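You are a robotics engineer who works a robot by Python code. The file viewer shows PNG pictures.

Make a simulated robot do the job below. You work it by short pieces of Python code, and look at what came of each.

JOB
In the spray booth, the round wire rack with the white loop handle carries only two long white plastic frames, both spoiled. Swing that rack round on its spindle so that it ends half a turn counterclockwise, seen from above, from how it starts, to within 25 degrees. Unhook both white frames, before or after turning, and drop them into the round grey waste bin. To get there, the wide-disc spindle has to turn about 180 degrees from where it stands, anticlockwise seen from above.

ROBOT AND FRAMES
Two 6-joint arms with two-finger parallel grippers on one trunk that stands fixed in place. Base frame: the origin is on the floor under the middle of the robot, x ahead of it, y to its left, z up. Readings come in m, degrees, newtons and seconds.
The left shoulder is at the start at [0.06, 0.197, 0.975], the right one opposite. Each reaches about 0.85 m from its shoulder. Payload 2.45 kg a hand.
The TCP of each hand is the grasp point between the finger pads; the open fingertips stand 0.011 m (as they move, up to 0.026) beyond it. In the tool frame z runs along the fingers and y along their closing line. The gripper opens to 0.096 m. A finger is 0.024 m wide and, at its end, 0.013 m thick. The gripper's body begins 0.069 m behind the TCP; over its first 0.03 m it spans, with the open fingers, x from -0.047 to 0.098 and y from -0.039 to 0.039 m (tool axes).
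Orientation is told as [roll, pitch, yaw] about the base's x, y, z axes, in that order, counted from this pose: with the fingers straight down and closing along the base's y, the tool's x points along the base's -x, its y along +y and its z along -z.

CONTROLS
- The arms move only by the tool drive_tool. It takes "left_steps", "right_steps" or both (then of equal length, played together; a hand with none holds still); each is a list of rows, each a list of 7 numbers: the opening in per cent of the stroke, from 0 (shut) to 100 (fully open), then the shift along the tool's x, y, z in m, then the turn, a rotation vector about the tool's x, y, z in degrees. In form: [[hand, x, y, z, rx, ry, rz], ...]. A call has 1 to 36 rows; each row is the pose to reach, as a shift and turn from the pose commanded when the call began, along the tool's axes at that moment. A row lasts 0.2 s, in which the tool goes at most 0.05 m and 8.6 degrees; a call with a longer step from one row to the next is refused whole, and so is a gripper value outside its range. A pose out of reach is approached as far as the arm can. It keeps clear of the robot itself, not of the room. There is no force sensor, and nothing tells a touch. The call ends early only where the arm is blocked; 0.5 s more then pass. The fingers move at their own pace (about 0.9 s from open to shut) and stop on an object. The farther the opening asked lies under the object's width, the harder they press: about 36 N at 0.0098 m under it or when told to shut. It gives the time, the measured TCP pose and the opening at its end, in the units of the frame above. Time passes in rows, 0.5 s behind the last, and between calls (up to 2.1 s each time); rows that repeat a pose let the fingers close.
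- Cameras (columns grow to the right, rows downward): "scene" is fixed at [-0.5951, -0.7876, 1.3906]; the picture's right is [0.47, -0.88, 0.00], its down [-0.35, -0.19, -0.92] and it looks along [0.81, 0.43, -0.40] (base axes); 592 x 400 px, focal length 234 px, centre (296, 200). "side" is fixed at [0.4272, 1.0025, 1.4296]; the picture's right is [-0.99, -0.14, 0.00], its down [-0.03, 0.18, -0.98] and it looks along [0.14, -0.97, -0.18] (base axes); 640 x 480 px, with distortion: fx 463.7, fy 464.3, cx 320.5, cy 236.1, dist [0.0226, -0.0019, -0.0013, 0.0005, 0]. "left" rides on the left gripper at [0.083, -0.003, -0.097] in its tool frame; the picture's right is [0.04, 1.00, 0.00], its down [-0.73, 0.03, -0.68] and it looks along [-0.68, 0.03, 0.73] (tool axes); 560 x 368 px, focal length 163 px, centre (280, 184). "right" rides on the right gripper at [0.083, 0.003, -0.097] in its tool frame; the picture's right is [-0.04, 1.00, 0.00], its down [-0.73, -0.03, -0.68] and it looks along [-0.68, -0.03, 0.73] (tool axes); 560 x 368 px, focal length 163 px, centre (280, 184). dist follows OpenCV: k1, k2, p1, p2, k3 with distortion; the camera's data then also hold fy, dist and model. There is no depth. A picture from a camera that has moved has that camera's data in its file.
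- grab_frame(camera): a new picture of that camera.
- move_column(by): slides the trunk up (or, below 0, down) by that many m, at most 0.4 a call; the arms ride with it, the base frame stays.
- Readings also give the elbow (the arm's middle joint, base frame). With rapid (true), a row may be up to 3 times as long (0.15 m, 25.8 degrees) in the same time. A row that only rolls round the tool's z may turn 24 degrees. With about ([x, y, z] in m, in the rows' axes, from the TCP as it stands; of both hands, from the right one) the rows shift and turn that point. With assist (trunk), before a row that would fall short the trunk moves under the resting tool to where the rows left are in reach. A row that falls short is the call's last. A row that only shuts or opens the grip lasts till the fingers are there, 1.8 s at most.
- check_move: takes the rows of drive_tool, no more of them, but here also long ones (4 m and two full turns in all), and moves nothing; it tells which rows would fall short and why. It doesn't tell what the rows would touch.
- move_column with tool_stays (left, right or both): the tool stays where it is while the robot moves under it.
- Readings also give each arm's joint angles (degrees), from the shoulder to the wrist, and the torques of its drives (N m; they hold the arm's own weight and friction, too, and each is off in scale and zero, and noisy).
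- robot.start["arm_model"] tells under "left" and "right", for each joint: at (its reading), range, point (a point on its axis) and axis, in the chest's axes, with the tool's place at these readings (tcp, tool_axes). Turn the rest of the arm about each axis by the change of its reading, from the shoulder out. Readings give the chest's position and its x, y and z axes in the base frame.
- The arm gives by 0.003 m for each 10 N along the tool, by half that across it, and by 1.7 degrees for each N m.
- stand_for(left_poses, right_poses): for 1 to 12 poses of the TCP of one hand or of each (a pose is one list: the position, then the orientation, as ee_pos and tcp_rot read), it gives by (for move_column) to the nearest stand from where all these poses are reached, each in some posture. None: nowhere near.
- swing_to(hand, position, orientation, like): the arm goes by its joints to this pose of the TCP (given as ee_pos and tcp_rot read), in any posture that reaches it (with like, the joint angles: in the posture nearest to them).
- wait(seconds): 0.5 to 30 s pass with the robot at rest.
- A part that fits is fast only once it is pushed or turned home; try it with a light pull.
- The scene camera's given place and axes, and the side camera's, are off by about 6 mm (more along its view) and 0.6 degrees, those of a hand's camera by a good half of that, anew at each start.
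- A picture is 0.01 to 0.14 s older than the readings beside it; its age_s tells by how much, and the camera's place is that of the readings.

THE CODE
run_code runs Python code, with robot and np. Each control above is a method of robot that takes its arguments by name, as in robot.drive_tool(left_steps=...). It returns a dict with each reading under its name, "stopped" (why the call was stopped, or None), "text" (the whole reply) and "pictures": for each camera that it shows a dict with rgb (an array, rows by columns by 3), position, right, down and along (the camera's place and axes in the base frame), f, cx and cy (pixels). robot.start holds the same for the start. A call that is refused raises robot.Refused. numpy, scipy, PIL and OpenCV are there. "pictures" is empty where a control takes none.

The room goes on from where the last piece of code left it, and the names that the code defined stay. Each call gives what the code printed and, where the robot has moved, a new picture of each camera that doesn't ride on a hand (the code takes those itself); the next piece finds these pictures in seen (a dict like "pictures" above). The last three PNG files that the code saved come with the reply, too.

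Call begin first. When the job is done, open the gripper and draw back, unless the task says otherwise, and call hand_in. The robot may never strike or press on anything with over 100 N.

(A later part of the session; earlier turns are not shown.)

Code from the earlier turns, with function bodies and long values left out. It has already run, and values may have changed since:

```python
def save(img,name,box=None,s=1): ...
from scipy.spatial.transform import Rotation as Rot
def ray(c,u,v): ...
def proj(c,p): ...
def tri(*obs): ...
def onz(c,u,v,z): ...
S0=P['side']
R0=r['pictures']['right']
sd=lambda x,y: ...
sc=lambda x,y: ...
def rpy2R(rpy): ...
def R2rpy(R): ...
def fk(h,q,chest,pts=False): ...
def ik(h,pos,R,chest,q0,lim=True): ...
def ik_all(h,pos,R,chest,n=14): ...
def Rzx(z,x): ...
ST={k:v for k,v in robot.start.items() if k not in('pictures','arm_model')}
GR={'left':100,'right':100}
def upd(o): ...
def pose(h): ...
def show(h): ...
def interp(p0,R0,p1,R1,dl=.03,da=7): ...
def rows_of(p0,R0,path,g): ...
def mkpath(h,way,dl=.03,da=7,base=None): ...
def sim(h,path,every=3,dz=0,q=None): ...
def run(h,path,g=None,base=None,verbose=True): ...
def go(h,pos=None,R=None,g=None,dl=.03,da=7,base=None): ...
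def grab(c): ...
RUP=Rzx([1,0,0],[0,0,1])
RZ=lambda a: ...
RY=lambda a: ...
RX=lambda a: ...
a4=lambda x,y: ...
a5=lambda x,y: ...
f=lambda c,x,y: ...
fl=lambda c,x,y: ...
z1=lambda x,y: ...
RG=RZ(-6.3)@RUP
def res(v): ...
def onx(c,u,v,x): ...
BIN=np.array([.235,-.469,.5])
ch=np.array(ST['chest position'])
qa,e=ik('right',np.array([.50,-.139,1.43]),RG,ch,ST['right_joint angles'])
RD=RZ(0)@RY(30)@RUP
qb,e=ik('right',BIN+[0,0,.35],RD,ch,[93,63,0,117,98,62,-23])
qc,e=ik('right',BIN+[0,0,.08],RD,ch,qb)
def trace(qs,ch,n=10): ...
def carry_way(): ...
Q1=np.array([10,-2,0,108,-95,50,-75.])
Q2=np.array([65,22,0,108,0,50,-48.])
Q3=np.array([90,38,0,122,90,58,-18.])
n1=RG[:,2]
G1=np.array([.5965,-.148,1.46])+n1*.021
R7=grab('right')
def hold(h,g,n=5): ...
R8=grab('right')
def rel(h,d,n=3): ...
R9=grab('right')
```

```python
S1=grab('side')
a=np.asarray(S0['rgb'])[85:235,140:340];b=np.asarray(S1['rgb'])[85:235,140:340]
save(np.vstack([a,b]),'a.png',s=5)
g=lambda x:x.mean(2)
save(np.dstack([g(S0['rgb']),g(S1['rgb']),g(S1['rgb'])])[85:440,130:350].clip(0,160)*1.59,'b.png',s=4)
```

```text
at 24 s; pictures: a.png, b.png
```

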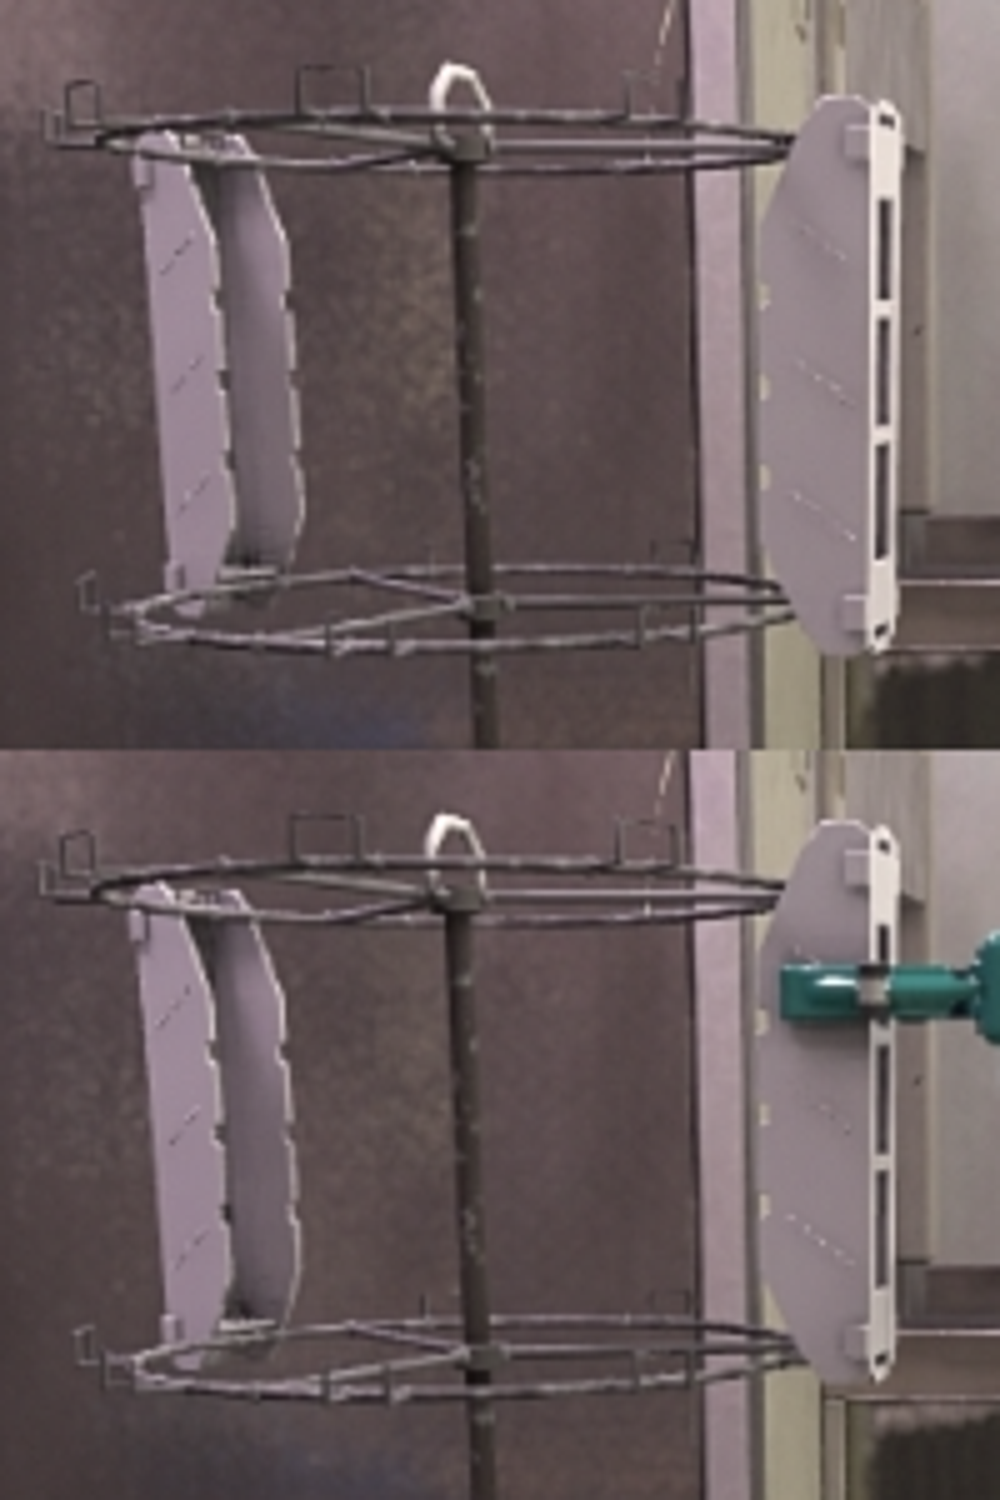

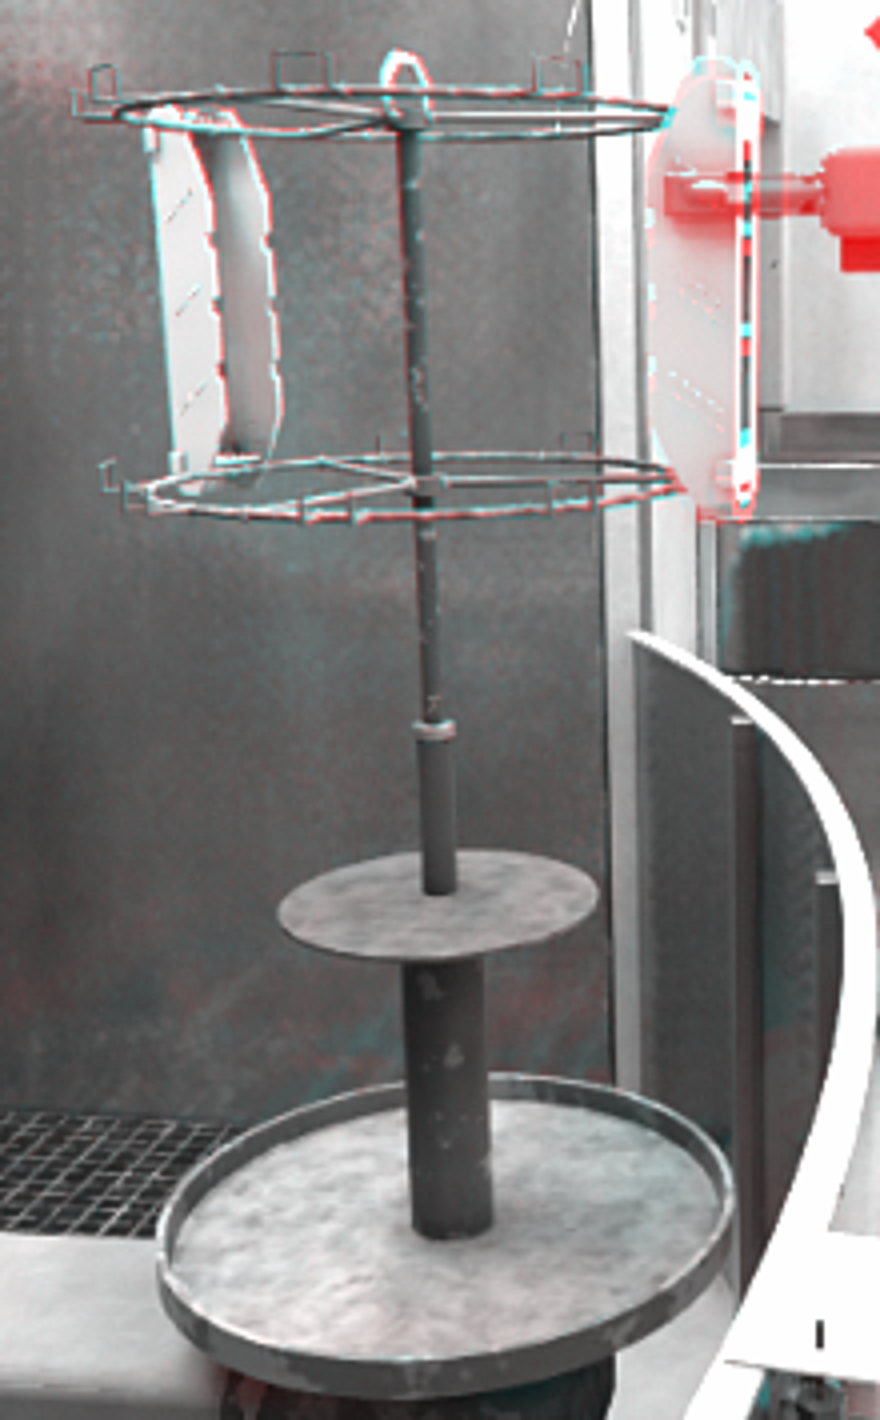

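```python
rel('right',[0,0,.012],3)
R10=grab('right');S2=grab('side')
save(R10['rgb'][:260,140:420],'a.png',s=3)
save(np.vstack([np.asarray(S1['rgb'])[85:235,140:340],np.asarray(S2['rgb'])[85:235,140:340]]),'b.png',s=5)
```

```text
t 24.4 right [ 0.6169 -0.1504  1.4829] rot [53.7, 89.8, -132.5] w 0.0519 q [-30.9, 12.1, 0.0, 80.6, -96.9, 37.1, -103.0] tq [-4.99, -5.77, -0.64, -6.92, -1.36, -0.52, 0.06] chest [0.0006, 0.0007, 1.0942] stopped None
at 24 s; pictures: scene, side, a.png, b.png
```

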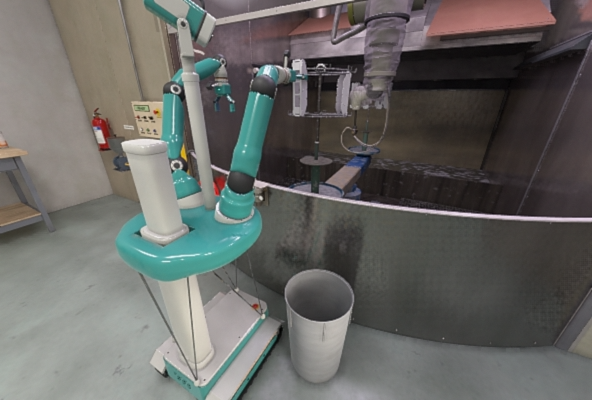

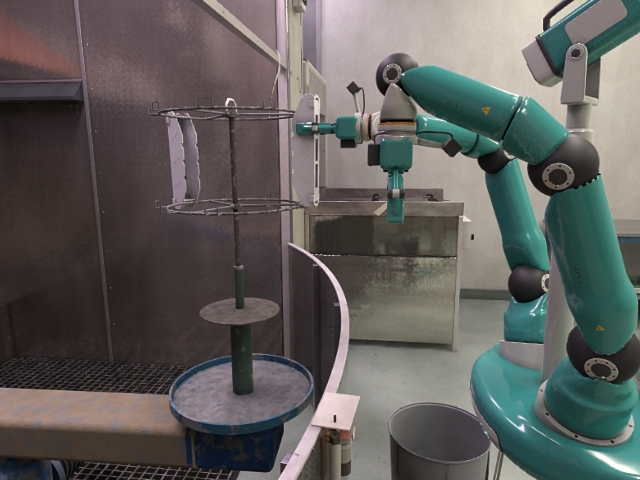

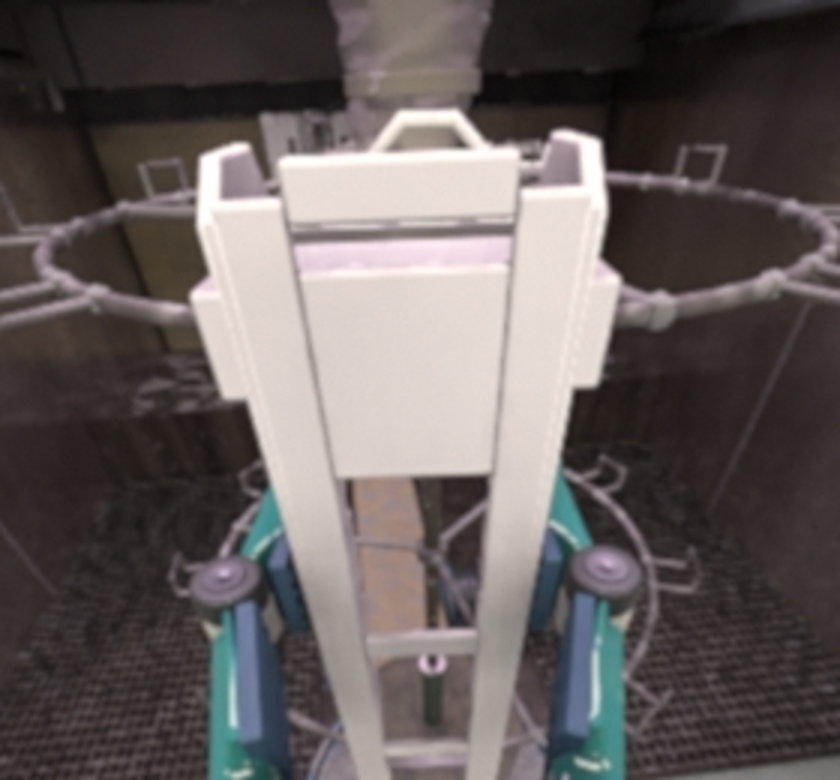

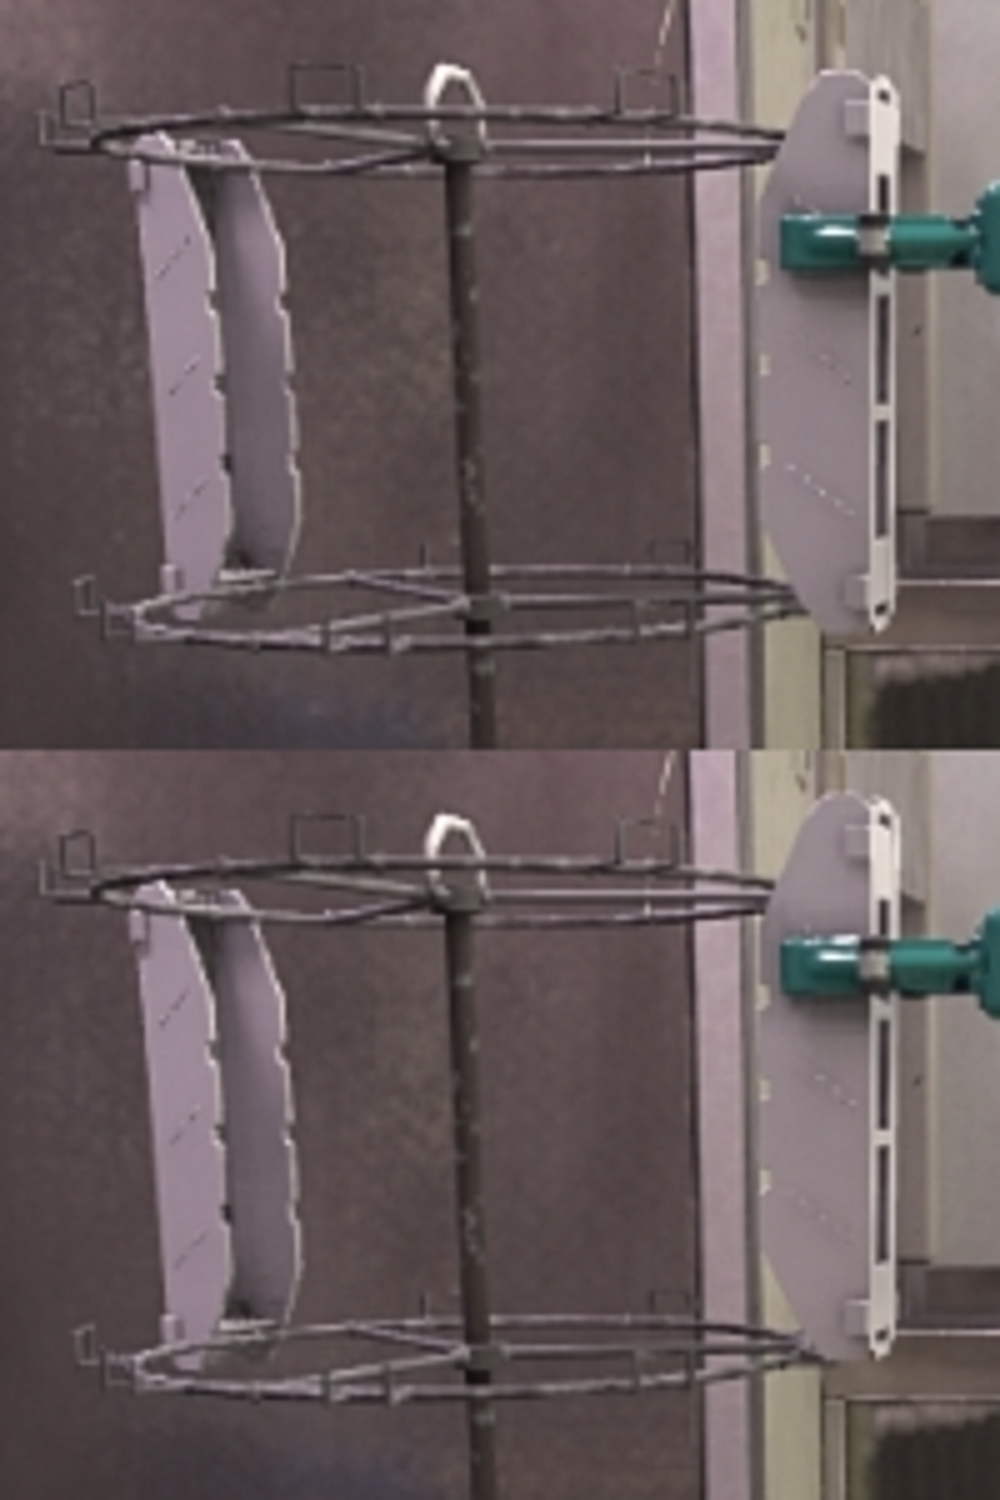

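```python
rel('right',np.array([0,0,.005])-n1*.001,2)
rel('right',-n1*.012,3)
R11=grab('right');S3=grab('side')
save(R11['rgb'][:260,140:420],'a.png',s=3)
save(np.vstack([np.asarray(S2['rgb'])[85:235,140:340],np.asarray(S3['rgb'])[85:235,140:340]]),'b.png',s=5)
```

```text
t 25.1 right [ 0.617  -0.1509  1.4875] rot [57.1, 89.8, -129.3] w 0.0519 q [-31.1, 12.3, 0.0, 79.3, -95.5, 37.2, -104.9] tq [-4.91, -5.76, -0.71, -7.11, -1.36, -0.59, -0.02] chest [0.0007, 0.0007, 1.0942] stopped None
t 26.1 right [ 0.6052 -0.1492  1.4888] rot [54.2, 89.8, -132.2] w 0.0519 q [-32.2, 10.6, 0.0, 81.8, -96.3, 38.4, -103.7] tq [-5.0, -5.53, -0.8, -7.41, -1.23, -0.48, -0.09] chest [0.0005, 0.0007, 1.0942] stopped None
at 26 s; pictures: scene, side, a.png, b.png
```

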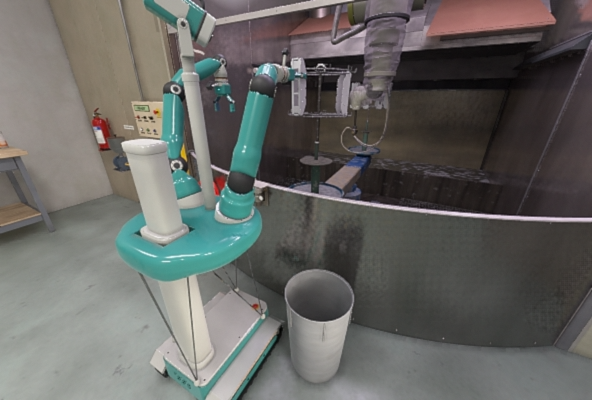

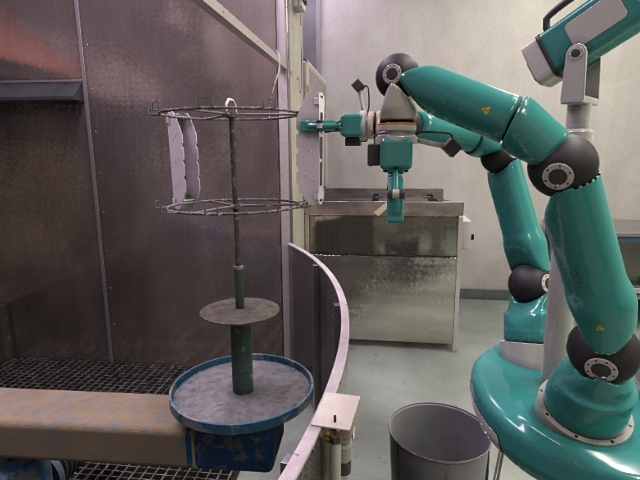

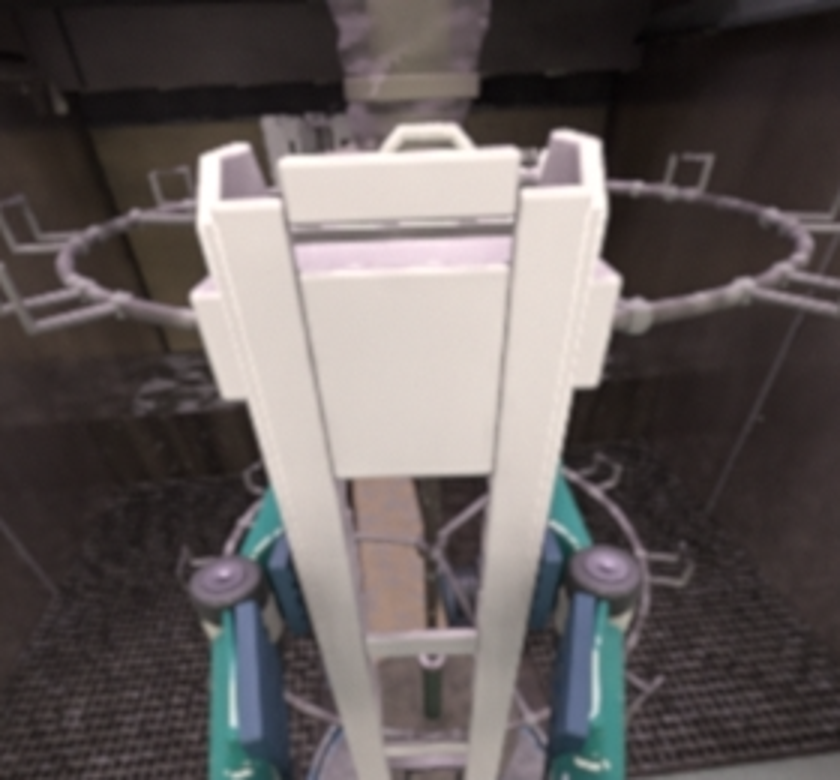

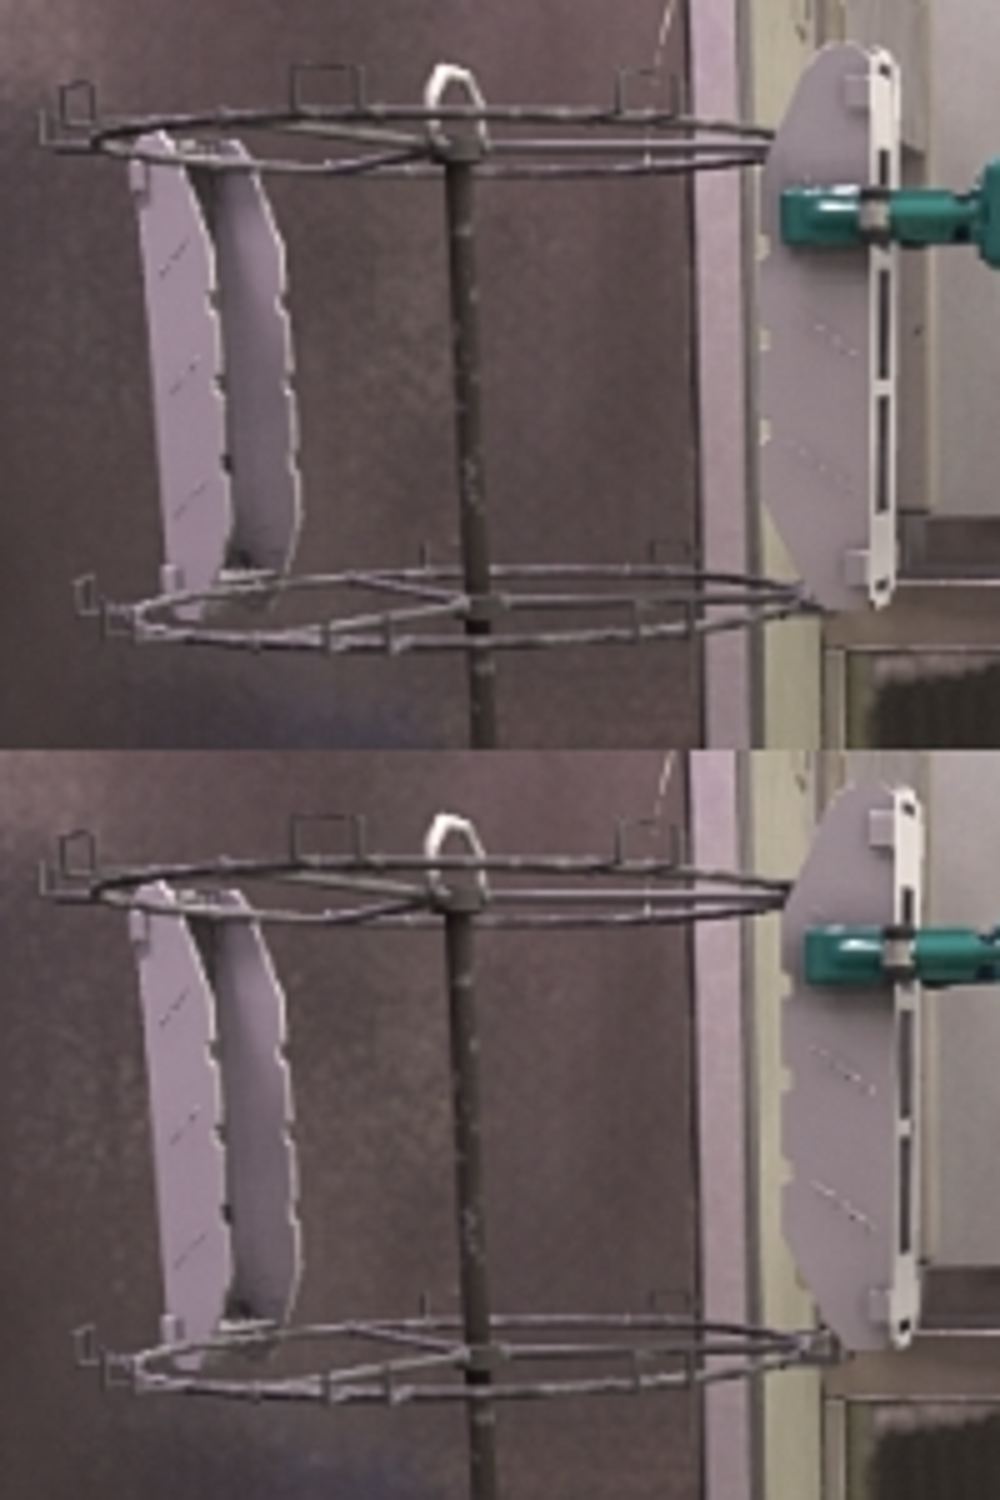

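```python
p,R=pose('right')
run('right',mkpath('right',[(p-n1*.04,R)],dl=.01)+mkpath('right',[(p-n1*.11,R)],dl=.025,base=(p-n1*.04,R)))
def jpath(h,qs,dl=.035,da=7):
    ch=np.array(ST['chest position']);out=[];last=fk(h,qs[0],ch)
    for q0,q1 in zip(qs[:-1],qs[1:]):
        for t in np.linspace(0,1,200)[1:]:
            cur=fk(h,np.array(q0)+(np.array(q1)-np.array(q0))*t,ch)
            if np.linalg.norm(cur[0]-last[0])>dl or Rot.from_matrix(last[1].T@cur[1]).magnitude()>np.radians(da):
                out.append(cur);last=cur
    out.append(cur);return out
ch=np.array(ST['chest position'])
qtop,e=ik('right',np.array([.262,-.475,.80]),RD,ch,qb);print(qtop,e)
pathA=jpath('right',[np.array(ST['right_joint angles']),Q1,Q2])
p0,R0_=pose('right');print(len(pathA),robot.check_move(right_steps=rows_of(p0,R0_,pathA[:36],45))['text'])
```

```text
t 28.1 right [ 0.4961 -0.1367  1.4881] rot [61.8, 89.8, -124.6] w 0.0519 q [-45.0, -3.2, 0.0, 99.1, -97.5, 51.5, -100.8] tq [-2.61, -2.1, -0.55, -6.78, -1.61, -0.44, -0.01] chest [0.0004, 0.0007, 1.0942] stopped None
[ 88.2285  46.7581   0.     128.9247 100.6821  61.0697 -18.0484] 9.266850088765892e-11
34 right hand would fall short: row 31 (row 31: joint 3 at its end (1 is at the shoulder); short by 0.011 m and 289.0 degrees; another posture of the arm reaches the last pose; with assist the robot looks for a place from which the rows are in reach)
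at 28 s; pictures: scene, side
```

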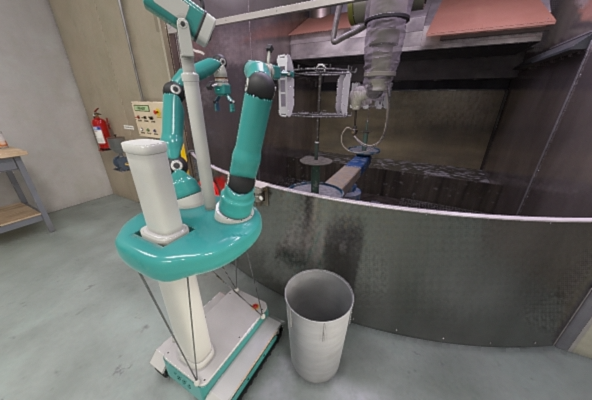

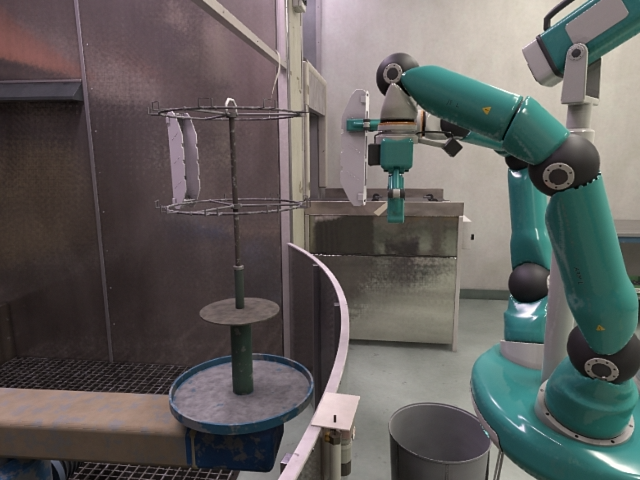

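```python
def run(h,path,g=None,base=None,verbose=True):
    if g is not None: GR[h]=g
    p0,R0=base if base else pose(h)
    while path:
        n=1
        while n<min(36,len(path)) and Rot.from_matrix(R0.T@path[n][1]).magnitude()<np.radians(140): n+=1
        part,path=path[:n],path[n:]
        rows=rows_of(p0,R0,part,GR[h])
        t=robot.check_move(**{h+'_steps':rows})['text']
        if 'every row is in reach' not in t: print('NOT RUN',t);show(h);raise RuntimeError('reach')
        o=upd(robot.drive_tool(**{h+'_steps':rows}))
        if o['stopped']: print('STOPPED',o['text']);raise RuntimeError('stopped')
        p0,R0=part[-1]
    if verbose: show(h)
    return o
run('right',jpath('right',[np.array(ST['right_joint angles']),Q1,Q2]))
R12=grab('right');save(R12['rgb'],'a.png',s=2)
```

```text
t 35.6 right [ 0.2262 -0.5056  0.8965] rot [19.2, 5.9, -16.0] w 0.0519 q [65.1, 21.4, 0.0, 109.1, -0.2, 49.8, -47.9] tq [-2.68, -10.52, -0.49, -4.09, 0.12, 0.45, 0.0] chest [0.0004, 0.0006, 1.0942] stopped None
at 36 s; pictures: scene, side, a.png
```

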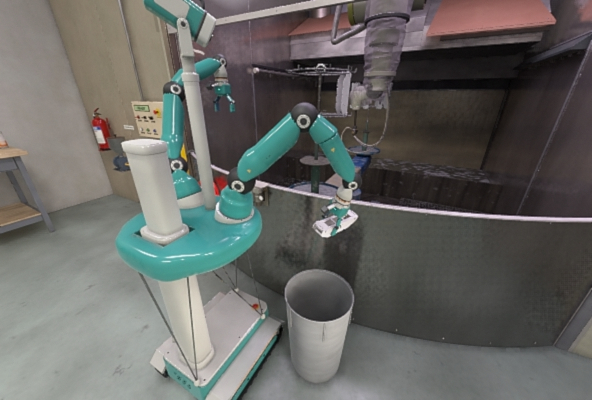

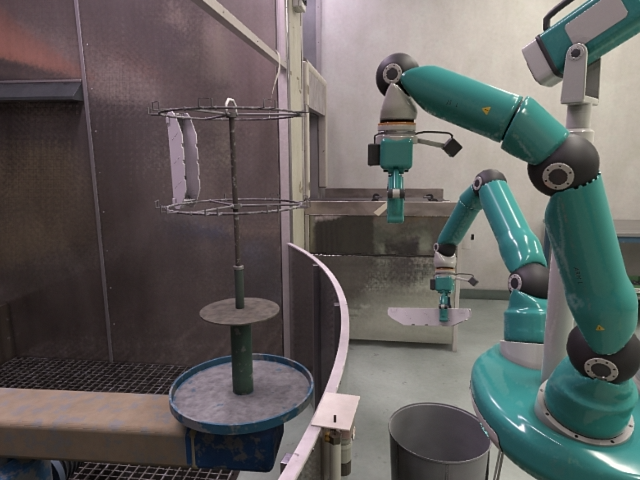

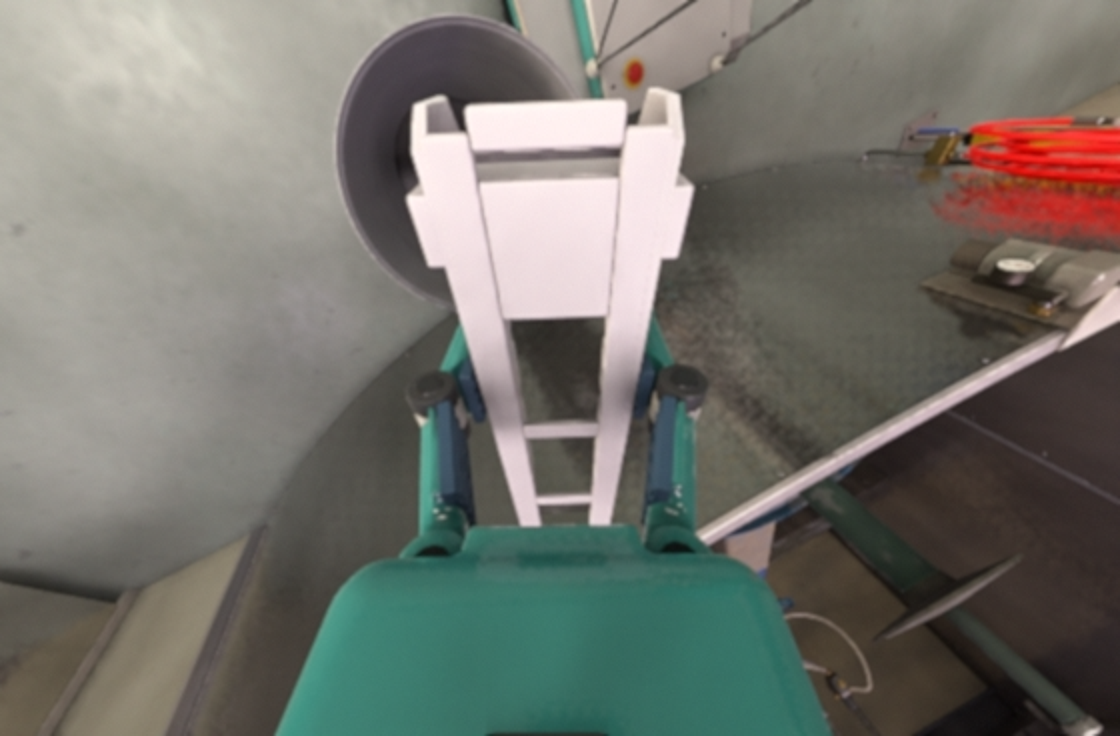

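```python
print([ (onz(R12,u/2,v/2,.5)[:2]-BIN[:2]).round(3).tolist()+[round(np.linalg.norm(onz(R12,u/2,v/2,.5)[:2]-BIN[:2]),3)] for u,v in [(337,150),(450,14),(575,90),(440,305),(370,255)]])
run('right',jpath('right',[np.array(ST['right_joint angles']),Q3]))
go('right',[.262,-.475,.74],RD)
R13=grab('right');save(R13['rgb'],'a.png',s=2)
```

```text
[[-0.107, -0.135, np.float64(0.172)], [-0.165, 0.041, np.float64(0.17)], [-0.063, 0.152, np.float64(0.164)], [0.103, -0.139, np.float64(0.173)], [0.0, -0.178, np.float64(0.178)]]
t 40.6 right [ 0.2489 -0.5349  0.8382] rot [26.0, 54.1, -149.0] w 0.0519 q [90.0, 38.1, 0.0, 121.8, 89.9, 58.2, -17.6] tq [-0.96, -10.75, -0.63, -1.73, -0.23, 1.21, -0.02] chest [0.0003, 0.0005, 1.0942] stopped None
t 41.8 right [ 0.2619 -0.4742  0.741 ] rot [0.7, 59.9, -179.1] w 0.0519 q [88.3, 57.1, 0.0, 121.3, 102.1, 61.6, -21.5] tq [-1.21, -10.44, -0.72, 0.59, -0.76, 1.11, 0.03] chest [0.0004, 0.0007, 1.0942] stopped None
at 42 s; pictures: scene, side, a.png
```

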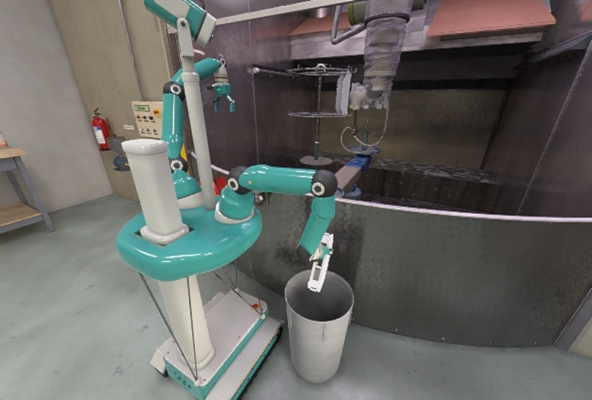

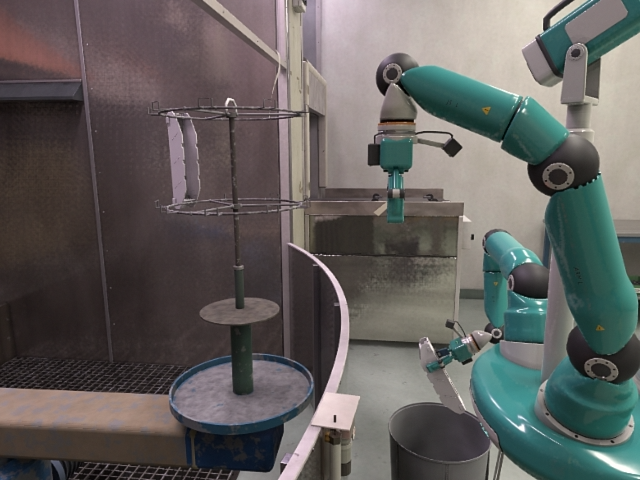

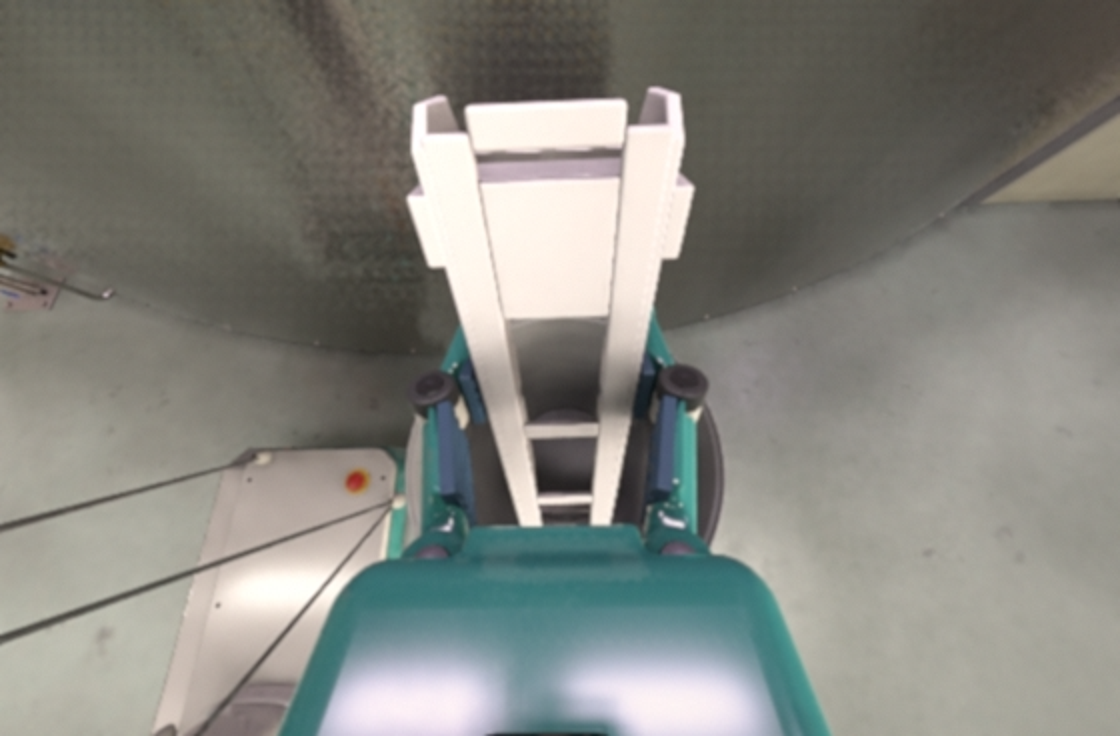

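```python
go('right',[.265,-.475,.56],RD)
S4=grab('side');C4=grab('scene')
hold('right',100,5)
go('right',[.265,-.475,.74],RD)
R14=grab('right');save(R14['rgb'],'a.png',s=2)
save(np.hstack([np.asarray(S4['rgb'])[300:480,360:540],np.asarray(C4['rgb'])[200:380,230:410]]),'b.png',s=3)
```

```text
t 43.6 right [ 0.2651 -0.4759  0.5601] rot [-0.4, 60.1, 179.4] w 0.0519 q [88.1, 88.1, 0.0, 84.7, 99.2, 60.7, -14.5] tq [-1.76, -10.11, -0.61, 0.29, -0.42, 1.19, -0.02] chest [0.0004, 0.0005, 1.0942] stopped None
t 45.4 right [ 0.2656 -0.4758  0.5602] rot [-0.4, 60.0, 179.5] w 0.0958 q [88.0, 88.0, 0.0, 84.9, 99.4, 60.6, -14.7] tq [-1.32, -9.63, -0.61, -0.02, -0.39, 1.09, -0.03] chest [0.0003, 0.0007, 1.0942] stopped None
t 47.2 right [ 0.2659 -0.4746  0.741 ] rot [-0.3, 59.9, 179.4] w 0.0958 q [87.7, 57.2, 0.0, 121.5, 103.0, 61.7, -21.3] tq [-0.7, -9.83, -0.69, 0.14, -0.66, 1.09, 0.04] chest [0.0004, 0.0005, 1.0942] stopped None
at 47 s; pictures: scene, side, a.png, b.png
```

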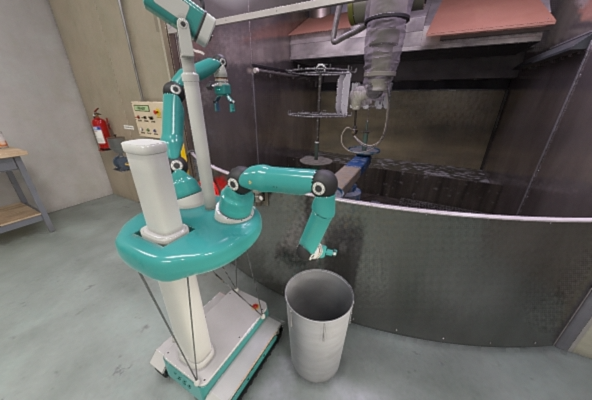

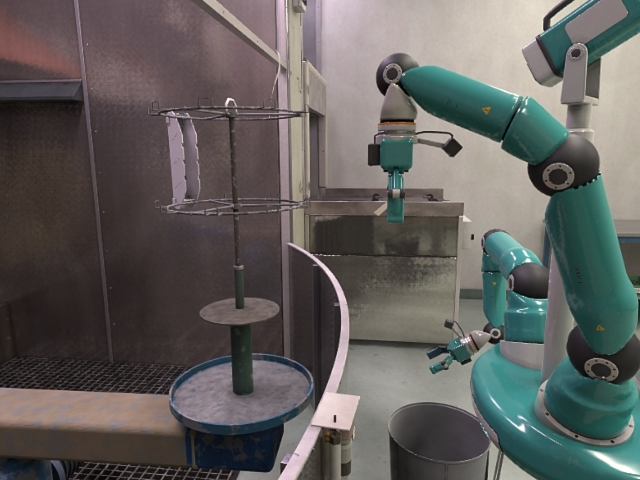

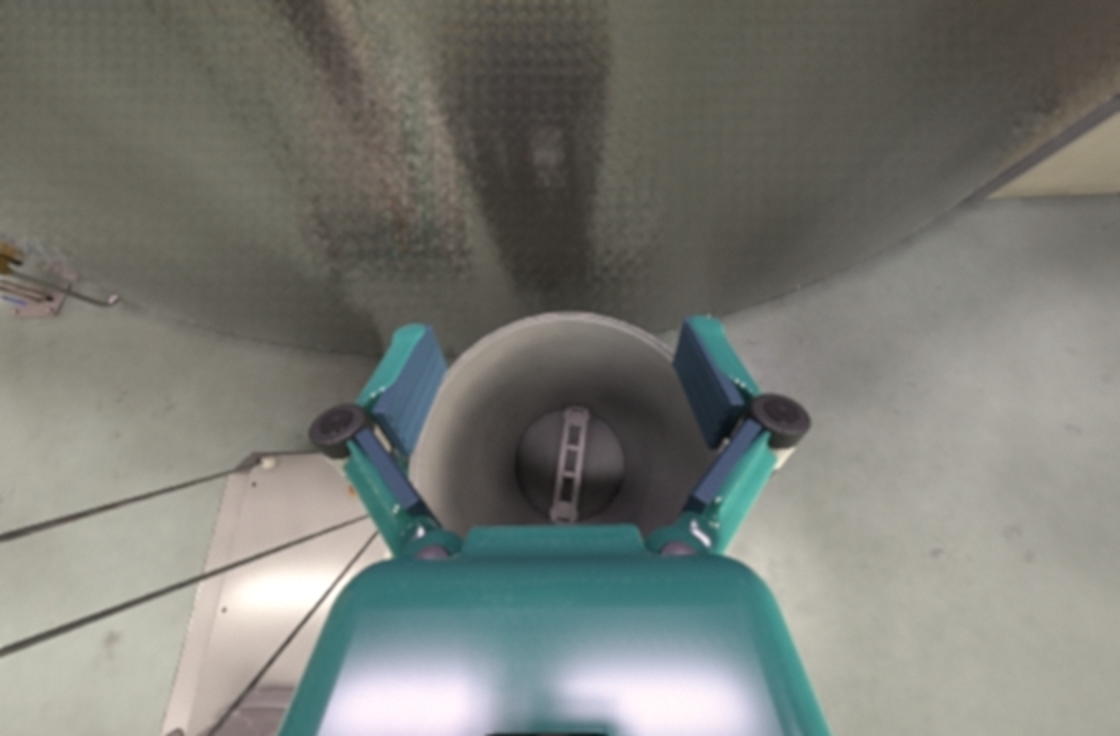

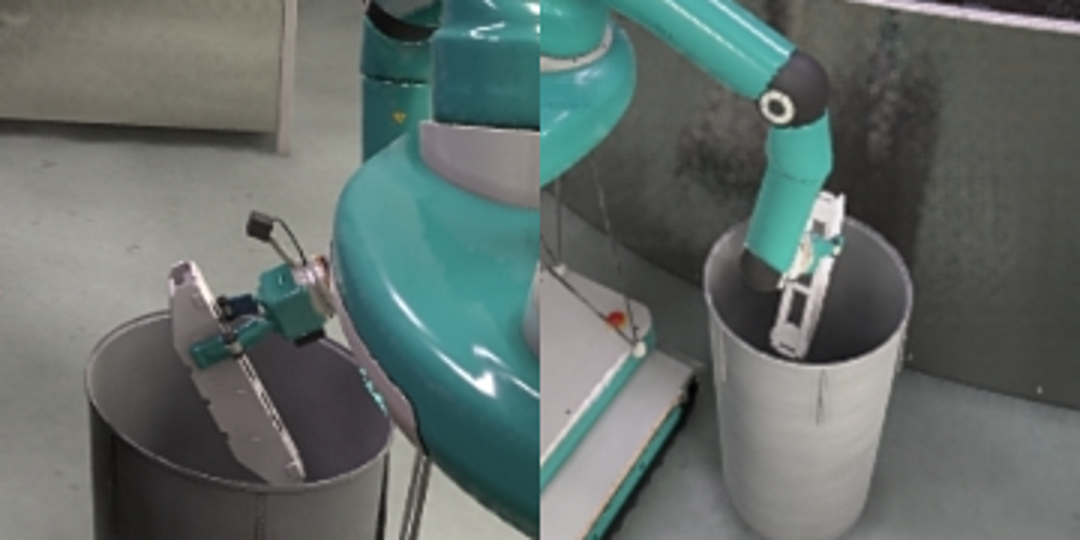

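```python
AX=np.array([.821,-.175]);ZT=1.524
def ringpose(al,r=.180,z=ZT,side=1,pitch=0):
    a=np.radians(al);u=np.array([np.cos(a),np.sin(a),0])
    R=RZ(al-180)@RY(pitch)@RUP@RZ(90*side)
    return np.r_[AX,z]+u*r,R
for side in(1,-1):
    print('side',side,ringpose(180,side=side)[1][:,0])
    q=np.array([-35,20,0,60,-80,60,-110+90*side])
    q,e=ik('right',*ringpose(144,side=side),ch,q)
    sim('right',[ringpose(a,side=side) for a in range(144,236,5)],2,q=q)
for al in(144,154,174,214,224):
    print(al,[ (q.round(0),fk('right',q,ch,True)[2][5].round(2)) for q in ik_all('right',*ringpose(al,r=.27),ch,6)])
```

```text
side 1 [ 0. -1.  0.]
0 [ 0.675 -0.069  1.524] [-41.  56.   0.  13. -97.  67. -35.] err 2.73 jump 0
1 [ 0.667 -0.082  1.524] [-41.  54.   0.  13. -92.  66. -38.] err 1.11 jump 5
2 [ 0.659 -0.096  1.524] [-40.  56.   0.   2. -84.  64. -49.] err 0.18 jump 11
3 [ 0.653 -0.11   1.524] [-39.  54.   0.   2. -77.  63. -54.] err 1.52 jump 7
4 [ 0.648 -0.125  1.524] [-37.  51.   0.   2. -70.  62. -61.] err 2.65 jump 8
5 [ 0.644 -0.141  1.524] [-35.  48.   0.   2. -60.  61. -68.] err 3.56 jump 9
6 [ 0.642 -0.156  1.524] [-32.  46.   0.   2. -50.  61. -76.] err 4.19 jump 11
7 [ 0.641 -0.172  1.524] [-27.  43.   0.   2. -37.  60. -85.] err 4.52 jump 12
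8 [ 0.641 -0.188  1.524] [-22.  41.   0.   2. -24.  60. -94.] err 4.53 jump 13
9 [ 0.643 -0.203  1.524] [ -17.   40.    0.    2.  -11.   60. -103.] err 4.22 jump 13
10 [ 0.646 -0.219  1.524] [ -11.   39.    0.    2.    2.   61. -111.] err 3.6 jump 13
11 [ 0.651 -0.234  1.524] [  -6.   39.    0.    2.   14.   62. -118.] err 2.71 jump 12
12 [ 0.657 -0.248  1.524] [  -2.   40.    0.    2.   24.   62. -125.] err 1.58 jump 10
13 [ 0.664 -0.262  1.524] [   2.   41.    0.    2.   33.   63. -130.] err 0.26 jump 9
14 [ 0.672 -0.276  1.524] [   6.   37.    0.   13.   43.   60. -139.] err 1.02 jump 11
15 [ 0.681 -0.288  1.524] [   8.   38.    0.   13.   50.   61. -143.] err 2.64 jump 7
16 [ 0.692 -0.3    1.524] [  10.   39.    0.   13.   55.   62. -147.] err 4.37 jump 6
17 [ 0.703 -0.311  1.524] [  12.   40.    0.   13.   60.   63. -149.] err 6.19 jump 5
18 [ 0.715 -0.321  1.524] [  13.   42.    0.   13.   64.   64. -152.] err 8.07 jump 4
side -1 [0. 1. 0.]
0 [ 0.675 -0.069  1.524] [ -38.   39.    0.   56. -117.   66. -172.] err 7.5 jump 0
1 [ 0.667 -0.082  1.524] [ -38.   35.    0.   61. -117.   63. -172.] err 6.55 jump 5
2 [ 0.659 -0.096  1.524] [ -37.   30.    0.   66. -116.   59. -172.] err 5.77 jump 5
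3 [ 0.653 -0.11   1.524] [ -35.   26.    0.   70. -116.   53. -172.] err 5.13 jump 5
4 [ 0.648 -0.125  1.524] [ -33.   22.    0.   74. -116.   47. -172.] err 4.62 jump 6
5 [ 0.644 -0.141  1.524] [ -30.   18.    0.   77. -117.   39. -172.] err 4.21 jump 7
6 [ 0.642 -0.156  1.524] [ -27.   15.    0.   79. -117.   31. -172.] err 3.88 jump 8
7 [ 0.641 -0.172  1.524] [ -23.   12.    0.   79. -118.   22. -172.] err 3.59 jump 9
8 [ 0.641 -0.188  1.524] [ -19.   11.    0.   78. -118.   12. -172.] err 3.35 jump 10
9 [ 0.643 -0.203  1.524] [ -14.   10.    0.   76. -118.    2. -172.] err 3.16 jump 10
10 [ 0.646 -0.219  1.524] [ -10.   13.    0.   62. -164.  -19. -125.] err 0.82 jump 47
12 [ 0.657 -0.248  1.524] [  -2.   20.    0.   46. -145.  -38. -140.] err 0.0 jump 10
14 [ 0.672 -0.276  1.524] [   6.   37.    0.   13. -137.  -60. -139.] err 1.02 jump 17
15 [ 0.681 -0.288  1.524] [   8.   38.    0.   13. -130.  -61. -143.] err 2.65 jump 7
16 [ 0.692 -0.3    1.524] [  10.   39.    0.   13. -125.  -62. -147.] err 4.37 jump 6
17 [ 0.703 -0.311  1.524] [  12.   40.    0.   13. -120.  -63. -149.] err 6.19 jump 5
18 [ 0.715 -0.321  1.524] [  13.   42.    0.   13. -116.  -64. -152.] err 8.07 jump 4
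144 []
154 [(array([-49.,  32.,   0.,  54., -98.,  73., -20.]), array([0.38, 0.04, 1.52])), (array([-49.,  32.,   0.,  54.,  82., -73., 160.]), array([0.38, 0.04, 1.52]))]
174 [(array([-38.,   5.,   0.,  83., -91.,  44., -21.]), array([ 0.33, -0.12,  1.52])), (array([-38.,   5.,   0.,  83.,  89., -44., 159.]), array([ 0.33, -0.12,  1.52]))]
214 [(array([  14.,   20.,    0.,   37.,   54.,   63., -150.]), array([ 0.41, -0.45,  1.52])), (array([  14.,   20.,    0.,   37., -126.,  -63.,   30.]), array([ 0.41, -0.45,  1.52]))]
224 []
at 47 s; pictures: none, as the robot has not moved
```

```python
ZL=1.289
for cz,pitch in[(.92,0),(.96,10),(1.0,15)]:
    c_=np.array([0,0,cz]);print('chest',cz,'pitch',pitch)
    q,e=ik('right',*ringpose(180,z=ZL,pitch=pitch),c_,[-30,10,0,80,-70,35,-40])
    for rng in (range(180,139,-10),range(190,226,6)):
        qq=q
        for a in rng:
            qq,e=ik('right',*ringpose(a,z=ZL,pitch=pitch),c_,qq);print('  ',a,qq.round(0),round(e,2))
```

```text
chest 0.92 pitch 0
   180 [-22.  12.   0.  82. -99.  22. -10.] 0.0
   170 [ -30.   18.    0.   78. -102.   41.   -6.] 0.0
   160 [ -36.   27.    0.   68. -102.   56.   -8.] 0.0
   150 [ -39.   41.    0.   47. -100.   68.  -15.] 0.0
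   140 [ -40.   61.    0.   13. -100.   72.  -29.] 1.63
   190 [-13.   9.   0.  80. -40.   5. -70.] 0.0
   196 [  -6.   10.    0.   76.   44.   12. -153.] 0.0
   202 [  -1.   13.    0.   70.   54.   25. -163.] 0.0
   208 [   4.   18.    0.   60.   56.   37. -164.] 0.0
   214 [   9.   25.    0.   45.   56.   50. -160.] 0.0
   220 [  12.   41.    0.   13.   54.   67. -148.] 0.4
chest 0.96 pitch 10
   180 [-22.  12.   0.  82. -76.  26. -31.] 0.0
   170 [-30.  18.   0.  78. -88.  42. -17.] 0.0
   160 [-35.  28.   0.  67. -90.  57. -14.] 0.0
   150 [-39.  42.   0.  47. -90.  70. -18.] 0.0
   140 [-40.  61.   0.  13. -91.  77. -30.] 1.61
   190 [-12.  10.   0.  80. -26.  14. -83.] 0.0
   196 [  -6.   11.    0.   76.   16.   19. -126.] 0.0
   202 [  -1.   14.    0.   69.   34.   29. -145.] 0.0
   208 [   4.   18.    0.   60.   42.   41. -152.] 0.0
   214 [   8.   26.    0.   45.   45.   54. -153.] 0.0
   220 [  12.   42.    0.   13.   45.   72. -145.] 0.4
chest 1.0 pitch 15
   180 [-21.  12.   0.  86. -74.  26. -32.] 0.0
   170 [-29.  18.   0.  82. -85.  42. -17.] 0.0
   160 [-34.  27.   0.  72. -87.  57. -13.] 0.0
   150 [-38.  40.   0.  53. -87.  70. -15.] 0.0
   140 [-39.  63.   0.  13. -86.  80. -30.] 0.89
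   190 [-11.  10.   0.  84. -27.  15. -83.] 0.0
   196 [  -6.   11.    0.   80.   12.   19. -124.] 0.0
   202 [  -0.   14.    0.   74.   31.   29. -144.] 0.0
   208 [   5.   18.    0.   65.   39.   40. -152.] 0.0
   214 [   9.   25.    0.   52.   42.   53. -155.] 0.0
   220 [  12.   37.    0.   27.   43.   69. -151.] 0.0
at 47 s; pictures: none, as the robot has not moved
```

```python
p,R=pose('left');go('left',p+[-.05,.13,0],R)
run('right',jpath('right',[np.array(ST['right_joint angles']),Q3,Q2,Q1],dl=.04,da=8))
upd(robot.move_column(by=-0.094));show('right')
ch=np.array(ST['chest position'])
qpre,e=ik('right',*ringpose(156,r=.28,z=ZL+.027,pitch=15),ch,[-40,10,0,90,-85,60,-13]);print(qpre,e)
trace([np.array(ST['right_joint angles']),qpre],ch,5)
```

```text
t 49.3 left [0.3642 0.3267 1.327 ] rot [0.1, 0.0, 0.0] w 0.096 q [-6.5, 3.2, 0.0, 64.8, -21.8, 112.8, -1.8] tq [-3.22, -6.49, 0.75, -6.33, 0.11, 0.13, 0.07] chest [0.0003, 0.0007, 1.0942] stopped None
Traceback (most recent call last):
  File "code28", line 3, in <module>
    run('right',jpath('right',[np.array(ST['right_joint angles']),Q3,Q2,Q1],dl=.04,da=8))
    ~~~^^^^^^^^^^^^^^^^^^^^^^^^^^^^^^^^^^^^^^^^^^^^^^^^^^^^^^^^^^^^^^^^^^^^^^^^^^^^^^^^^^
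  File "code23", line 12, in run
    o=upd(robot.drive_tool(**{h+'_steps':rows}))
          ~~~~~~~~~~~~~~~~^^^^^^^^^^^^^^^^^^^^^
Refused: row 7 steps farther than a row can; nothing moved
at 53 s; pictures: scene, side
```

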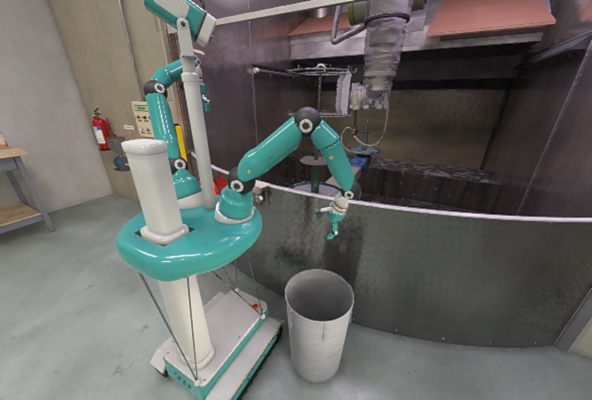

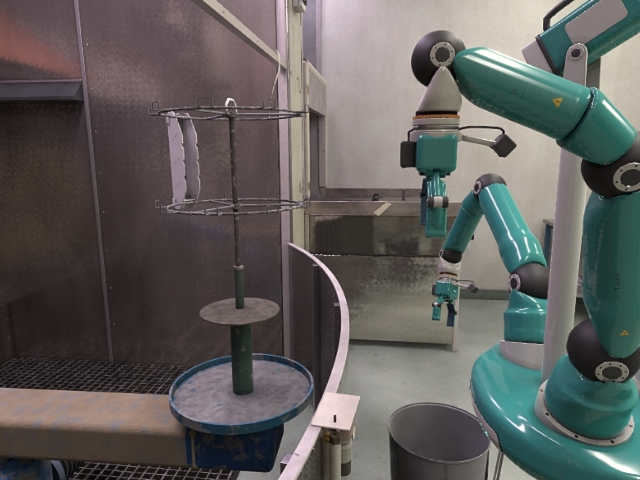

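```python
show('right')
run('right',jpath('right',[np.array(ST['right_joint angles']),Q1]))
upd(robot.move_column(by=-0.094));show('right')
ch=np.array(ST['chest position'])
qpre,e=ik('right',*ringpose(156,r=.28,z=ZL+.027,pitch=15),ch,[-40,10,0,90,-85,60,-13]);print(qpre,e)
trace([np.array(ST['right_joint angles']),qpre],ch,5)
```

```text
t 53.2 right [ 0.2344 -0.4832  0.8833] rot [27.3, 8.8, -31.7] w 0.0958 q [68.5, 24.0, 0.0, 110.1, 12.2, 50.9, -44.1] tq [-3.2, -9.63, -0.84, -3.6, 0.15, 0.58, -0.03] chest [0.0003, 0.0006, 1.0942] stopped None
t 58.9 right [ 0.4701 -0.515   1.2651] rot [-22.6, 64.5, 98.2] w 0.0958 q [9.3, -2.7, 0.0, 108.2, -94.7, 50.6, -75.4] tq [-3.88, -5.18, -0.75, -6.97, -1.22, 0.06, -0.03] chest [0.0005, 0.0007, 1.0942] stopped None
t 60.6 right [ 0.4698 -0.5164  1.1717] rot [-22.6, 64.6, 98.1] w 0.0958 q [9.4, -2.7, 0.0, 108.2, -94.7, 50.6, -75.4] tq [-2.86, -5.15, -0.53, -6.23, -1.42, -0.08, 0.02] chest [-0.0, 0.0006, 1.0012] stopped None
[-47.2842  24.403    0.      76.3901 -86.5511  73.8772  -8.9221] 2.3593576667013305e-10
[  9.  -3.   0. 108. -95.  51. -75.] tcp [ 0.47 -0.52  1.17] z [ 0.49 -0.77 -0.4 ] x [ 0.06 -0.43  0.9 ] el [ 0.08 -0.31  1.32] wr [ 0.36 -0.34  1.26]
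[ -2.   3.   0. 102. -93.  55. -62.] tcp [ 0.53 -0.45  1.2 ] z [ 0.59 -0.72 -0.37] x [-0.14 -0.54  0.83] el [ 0.11 -0.31  1.32] wr [ 0.4  -0.29  1.28]
[-13.   8.   0.  95. -91.  60. -49.] tcp [ 0.57 -0.36  1.23] z [ 0.68 -0.65 -0.34] x [-0.29 -0.66  0.69] el [ 0.14 -0.29  1.32] wr [ 0.42 -0.22  1.31]
[-25.  14.   0.  89. -90.  65. -36.] tcp [ 0.59 -0.27  1.26] z [ 0.76 -0.57 -0.31] x [-0.39 -0.78  0.49] el [ 0.16 -0.26  1.32] wr [ 0.42 -0.14  1.33]
[-36.  19.   0.  83. -88.  69. -22.] tcp [ 0.59 -0.16  1.29] z [ 0.83 -0.49 -0.29] x [-0.43 -0.87  0.25] el [ 0.17 -0.22  1.32] wr [ 0.41 -0.06  1.35]
[-47.  24.   0.  76. -87.  74.  -9.] tcp [ 0.57 -0.06  1.32] z [ 0.88 -0.39 -0.26] x [-0.41 -0.91  0.  ] el [ 0.18 -0.18  1.32] wr [0.37 0.03 1.37]
at 61 s; pictures: scene, side
```

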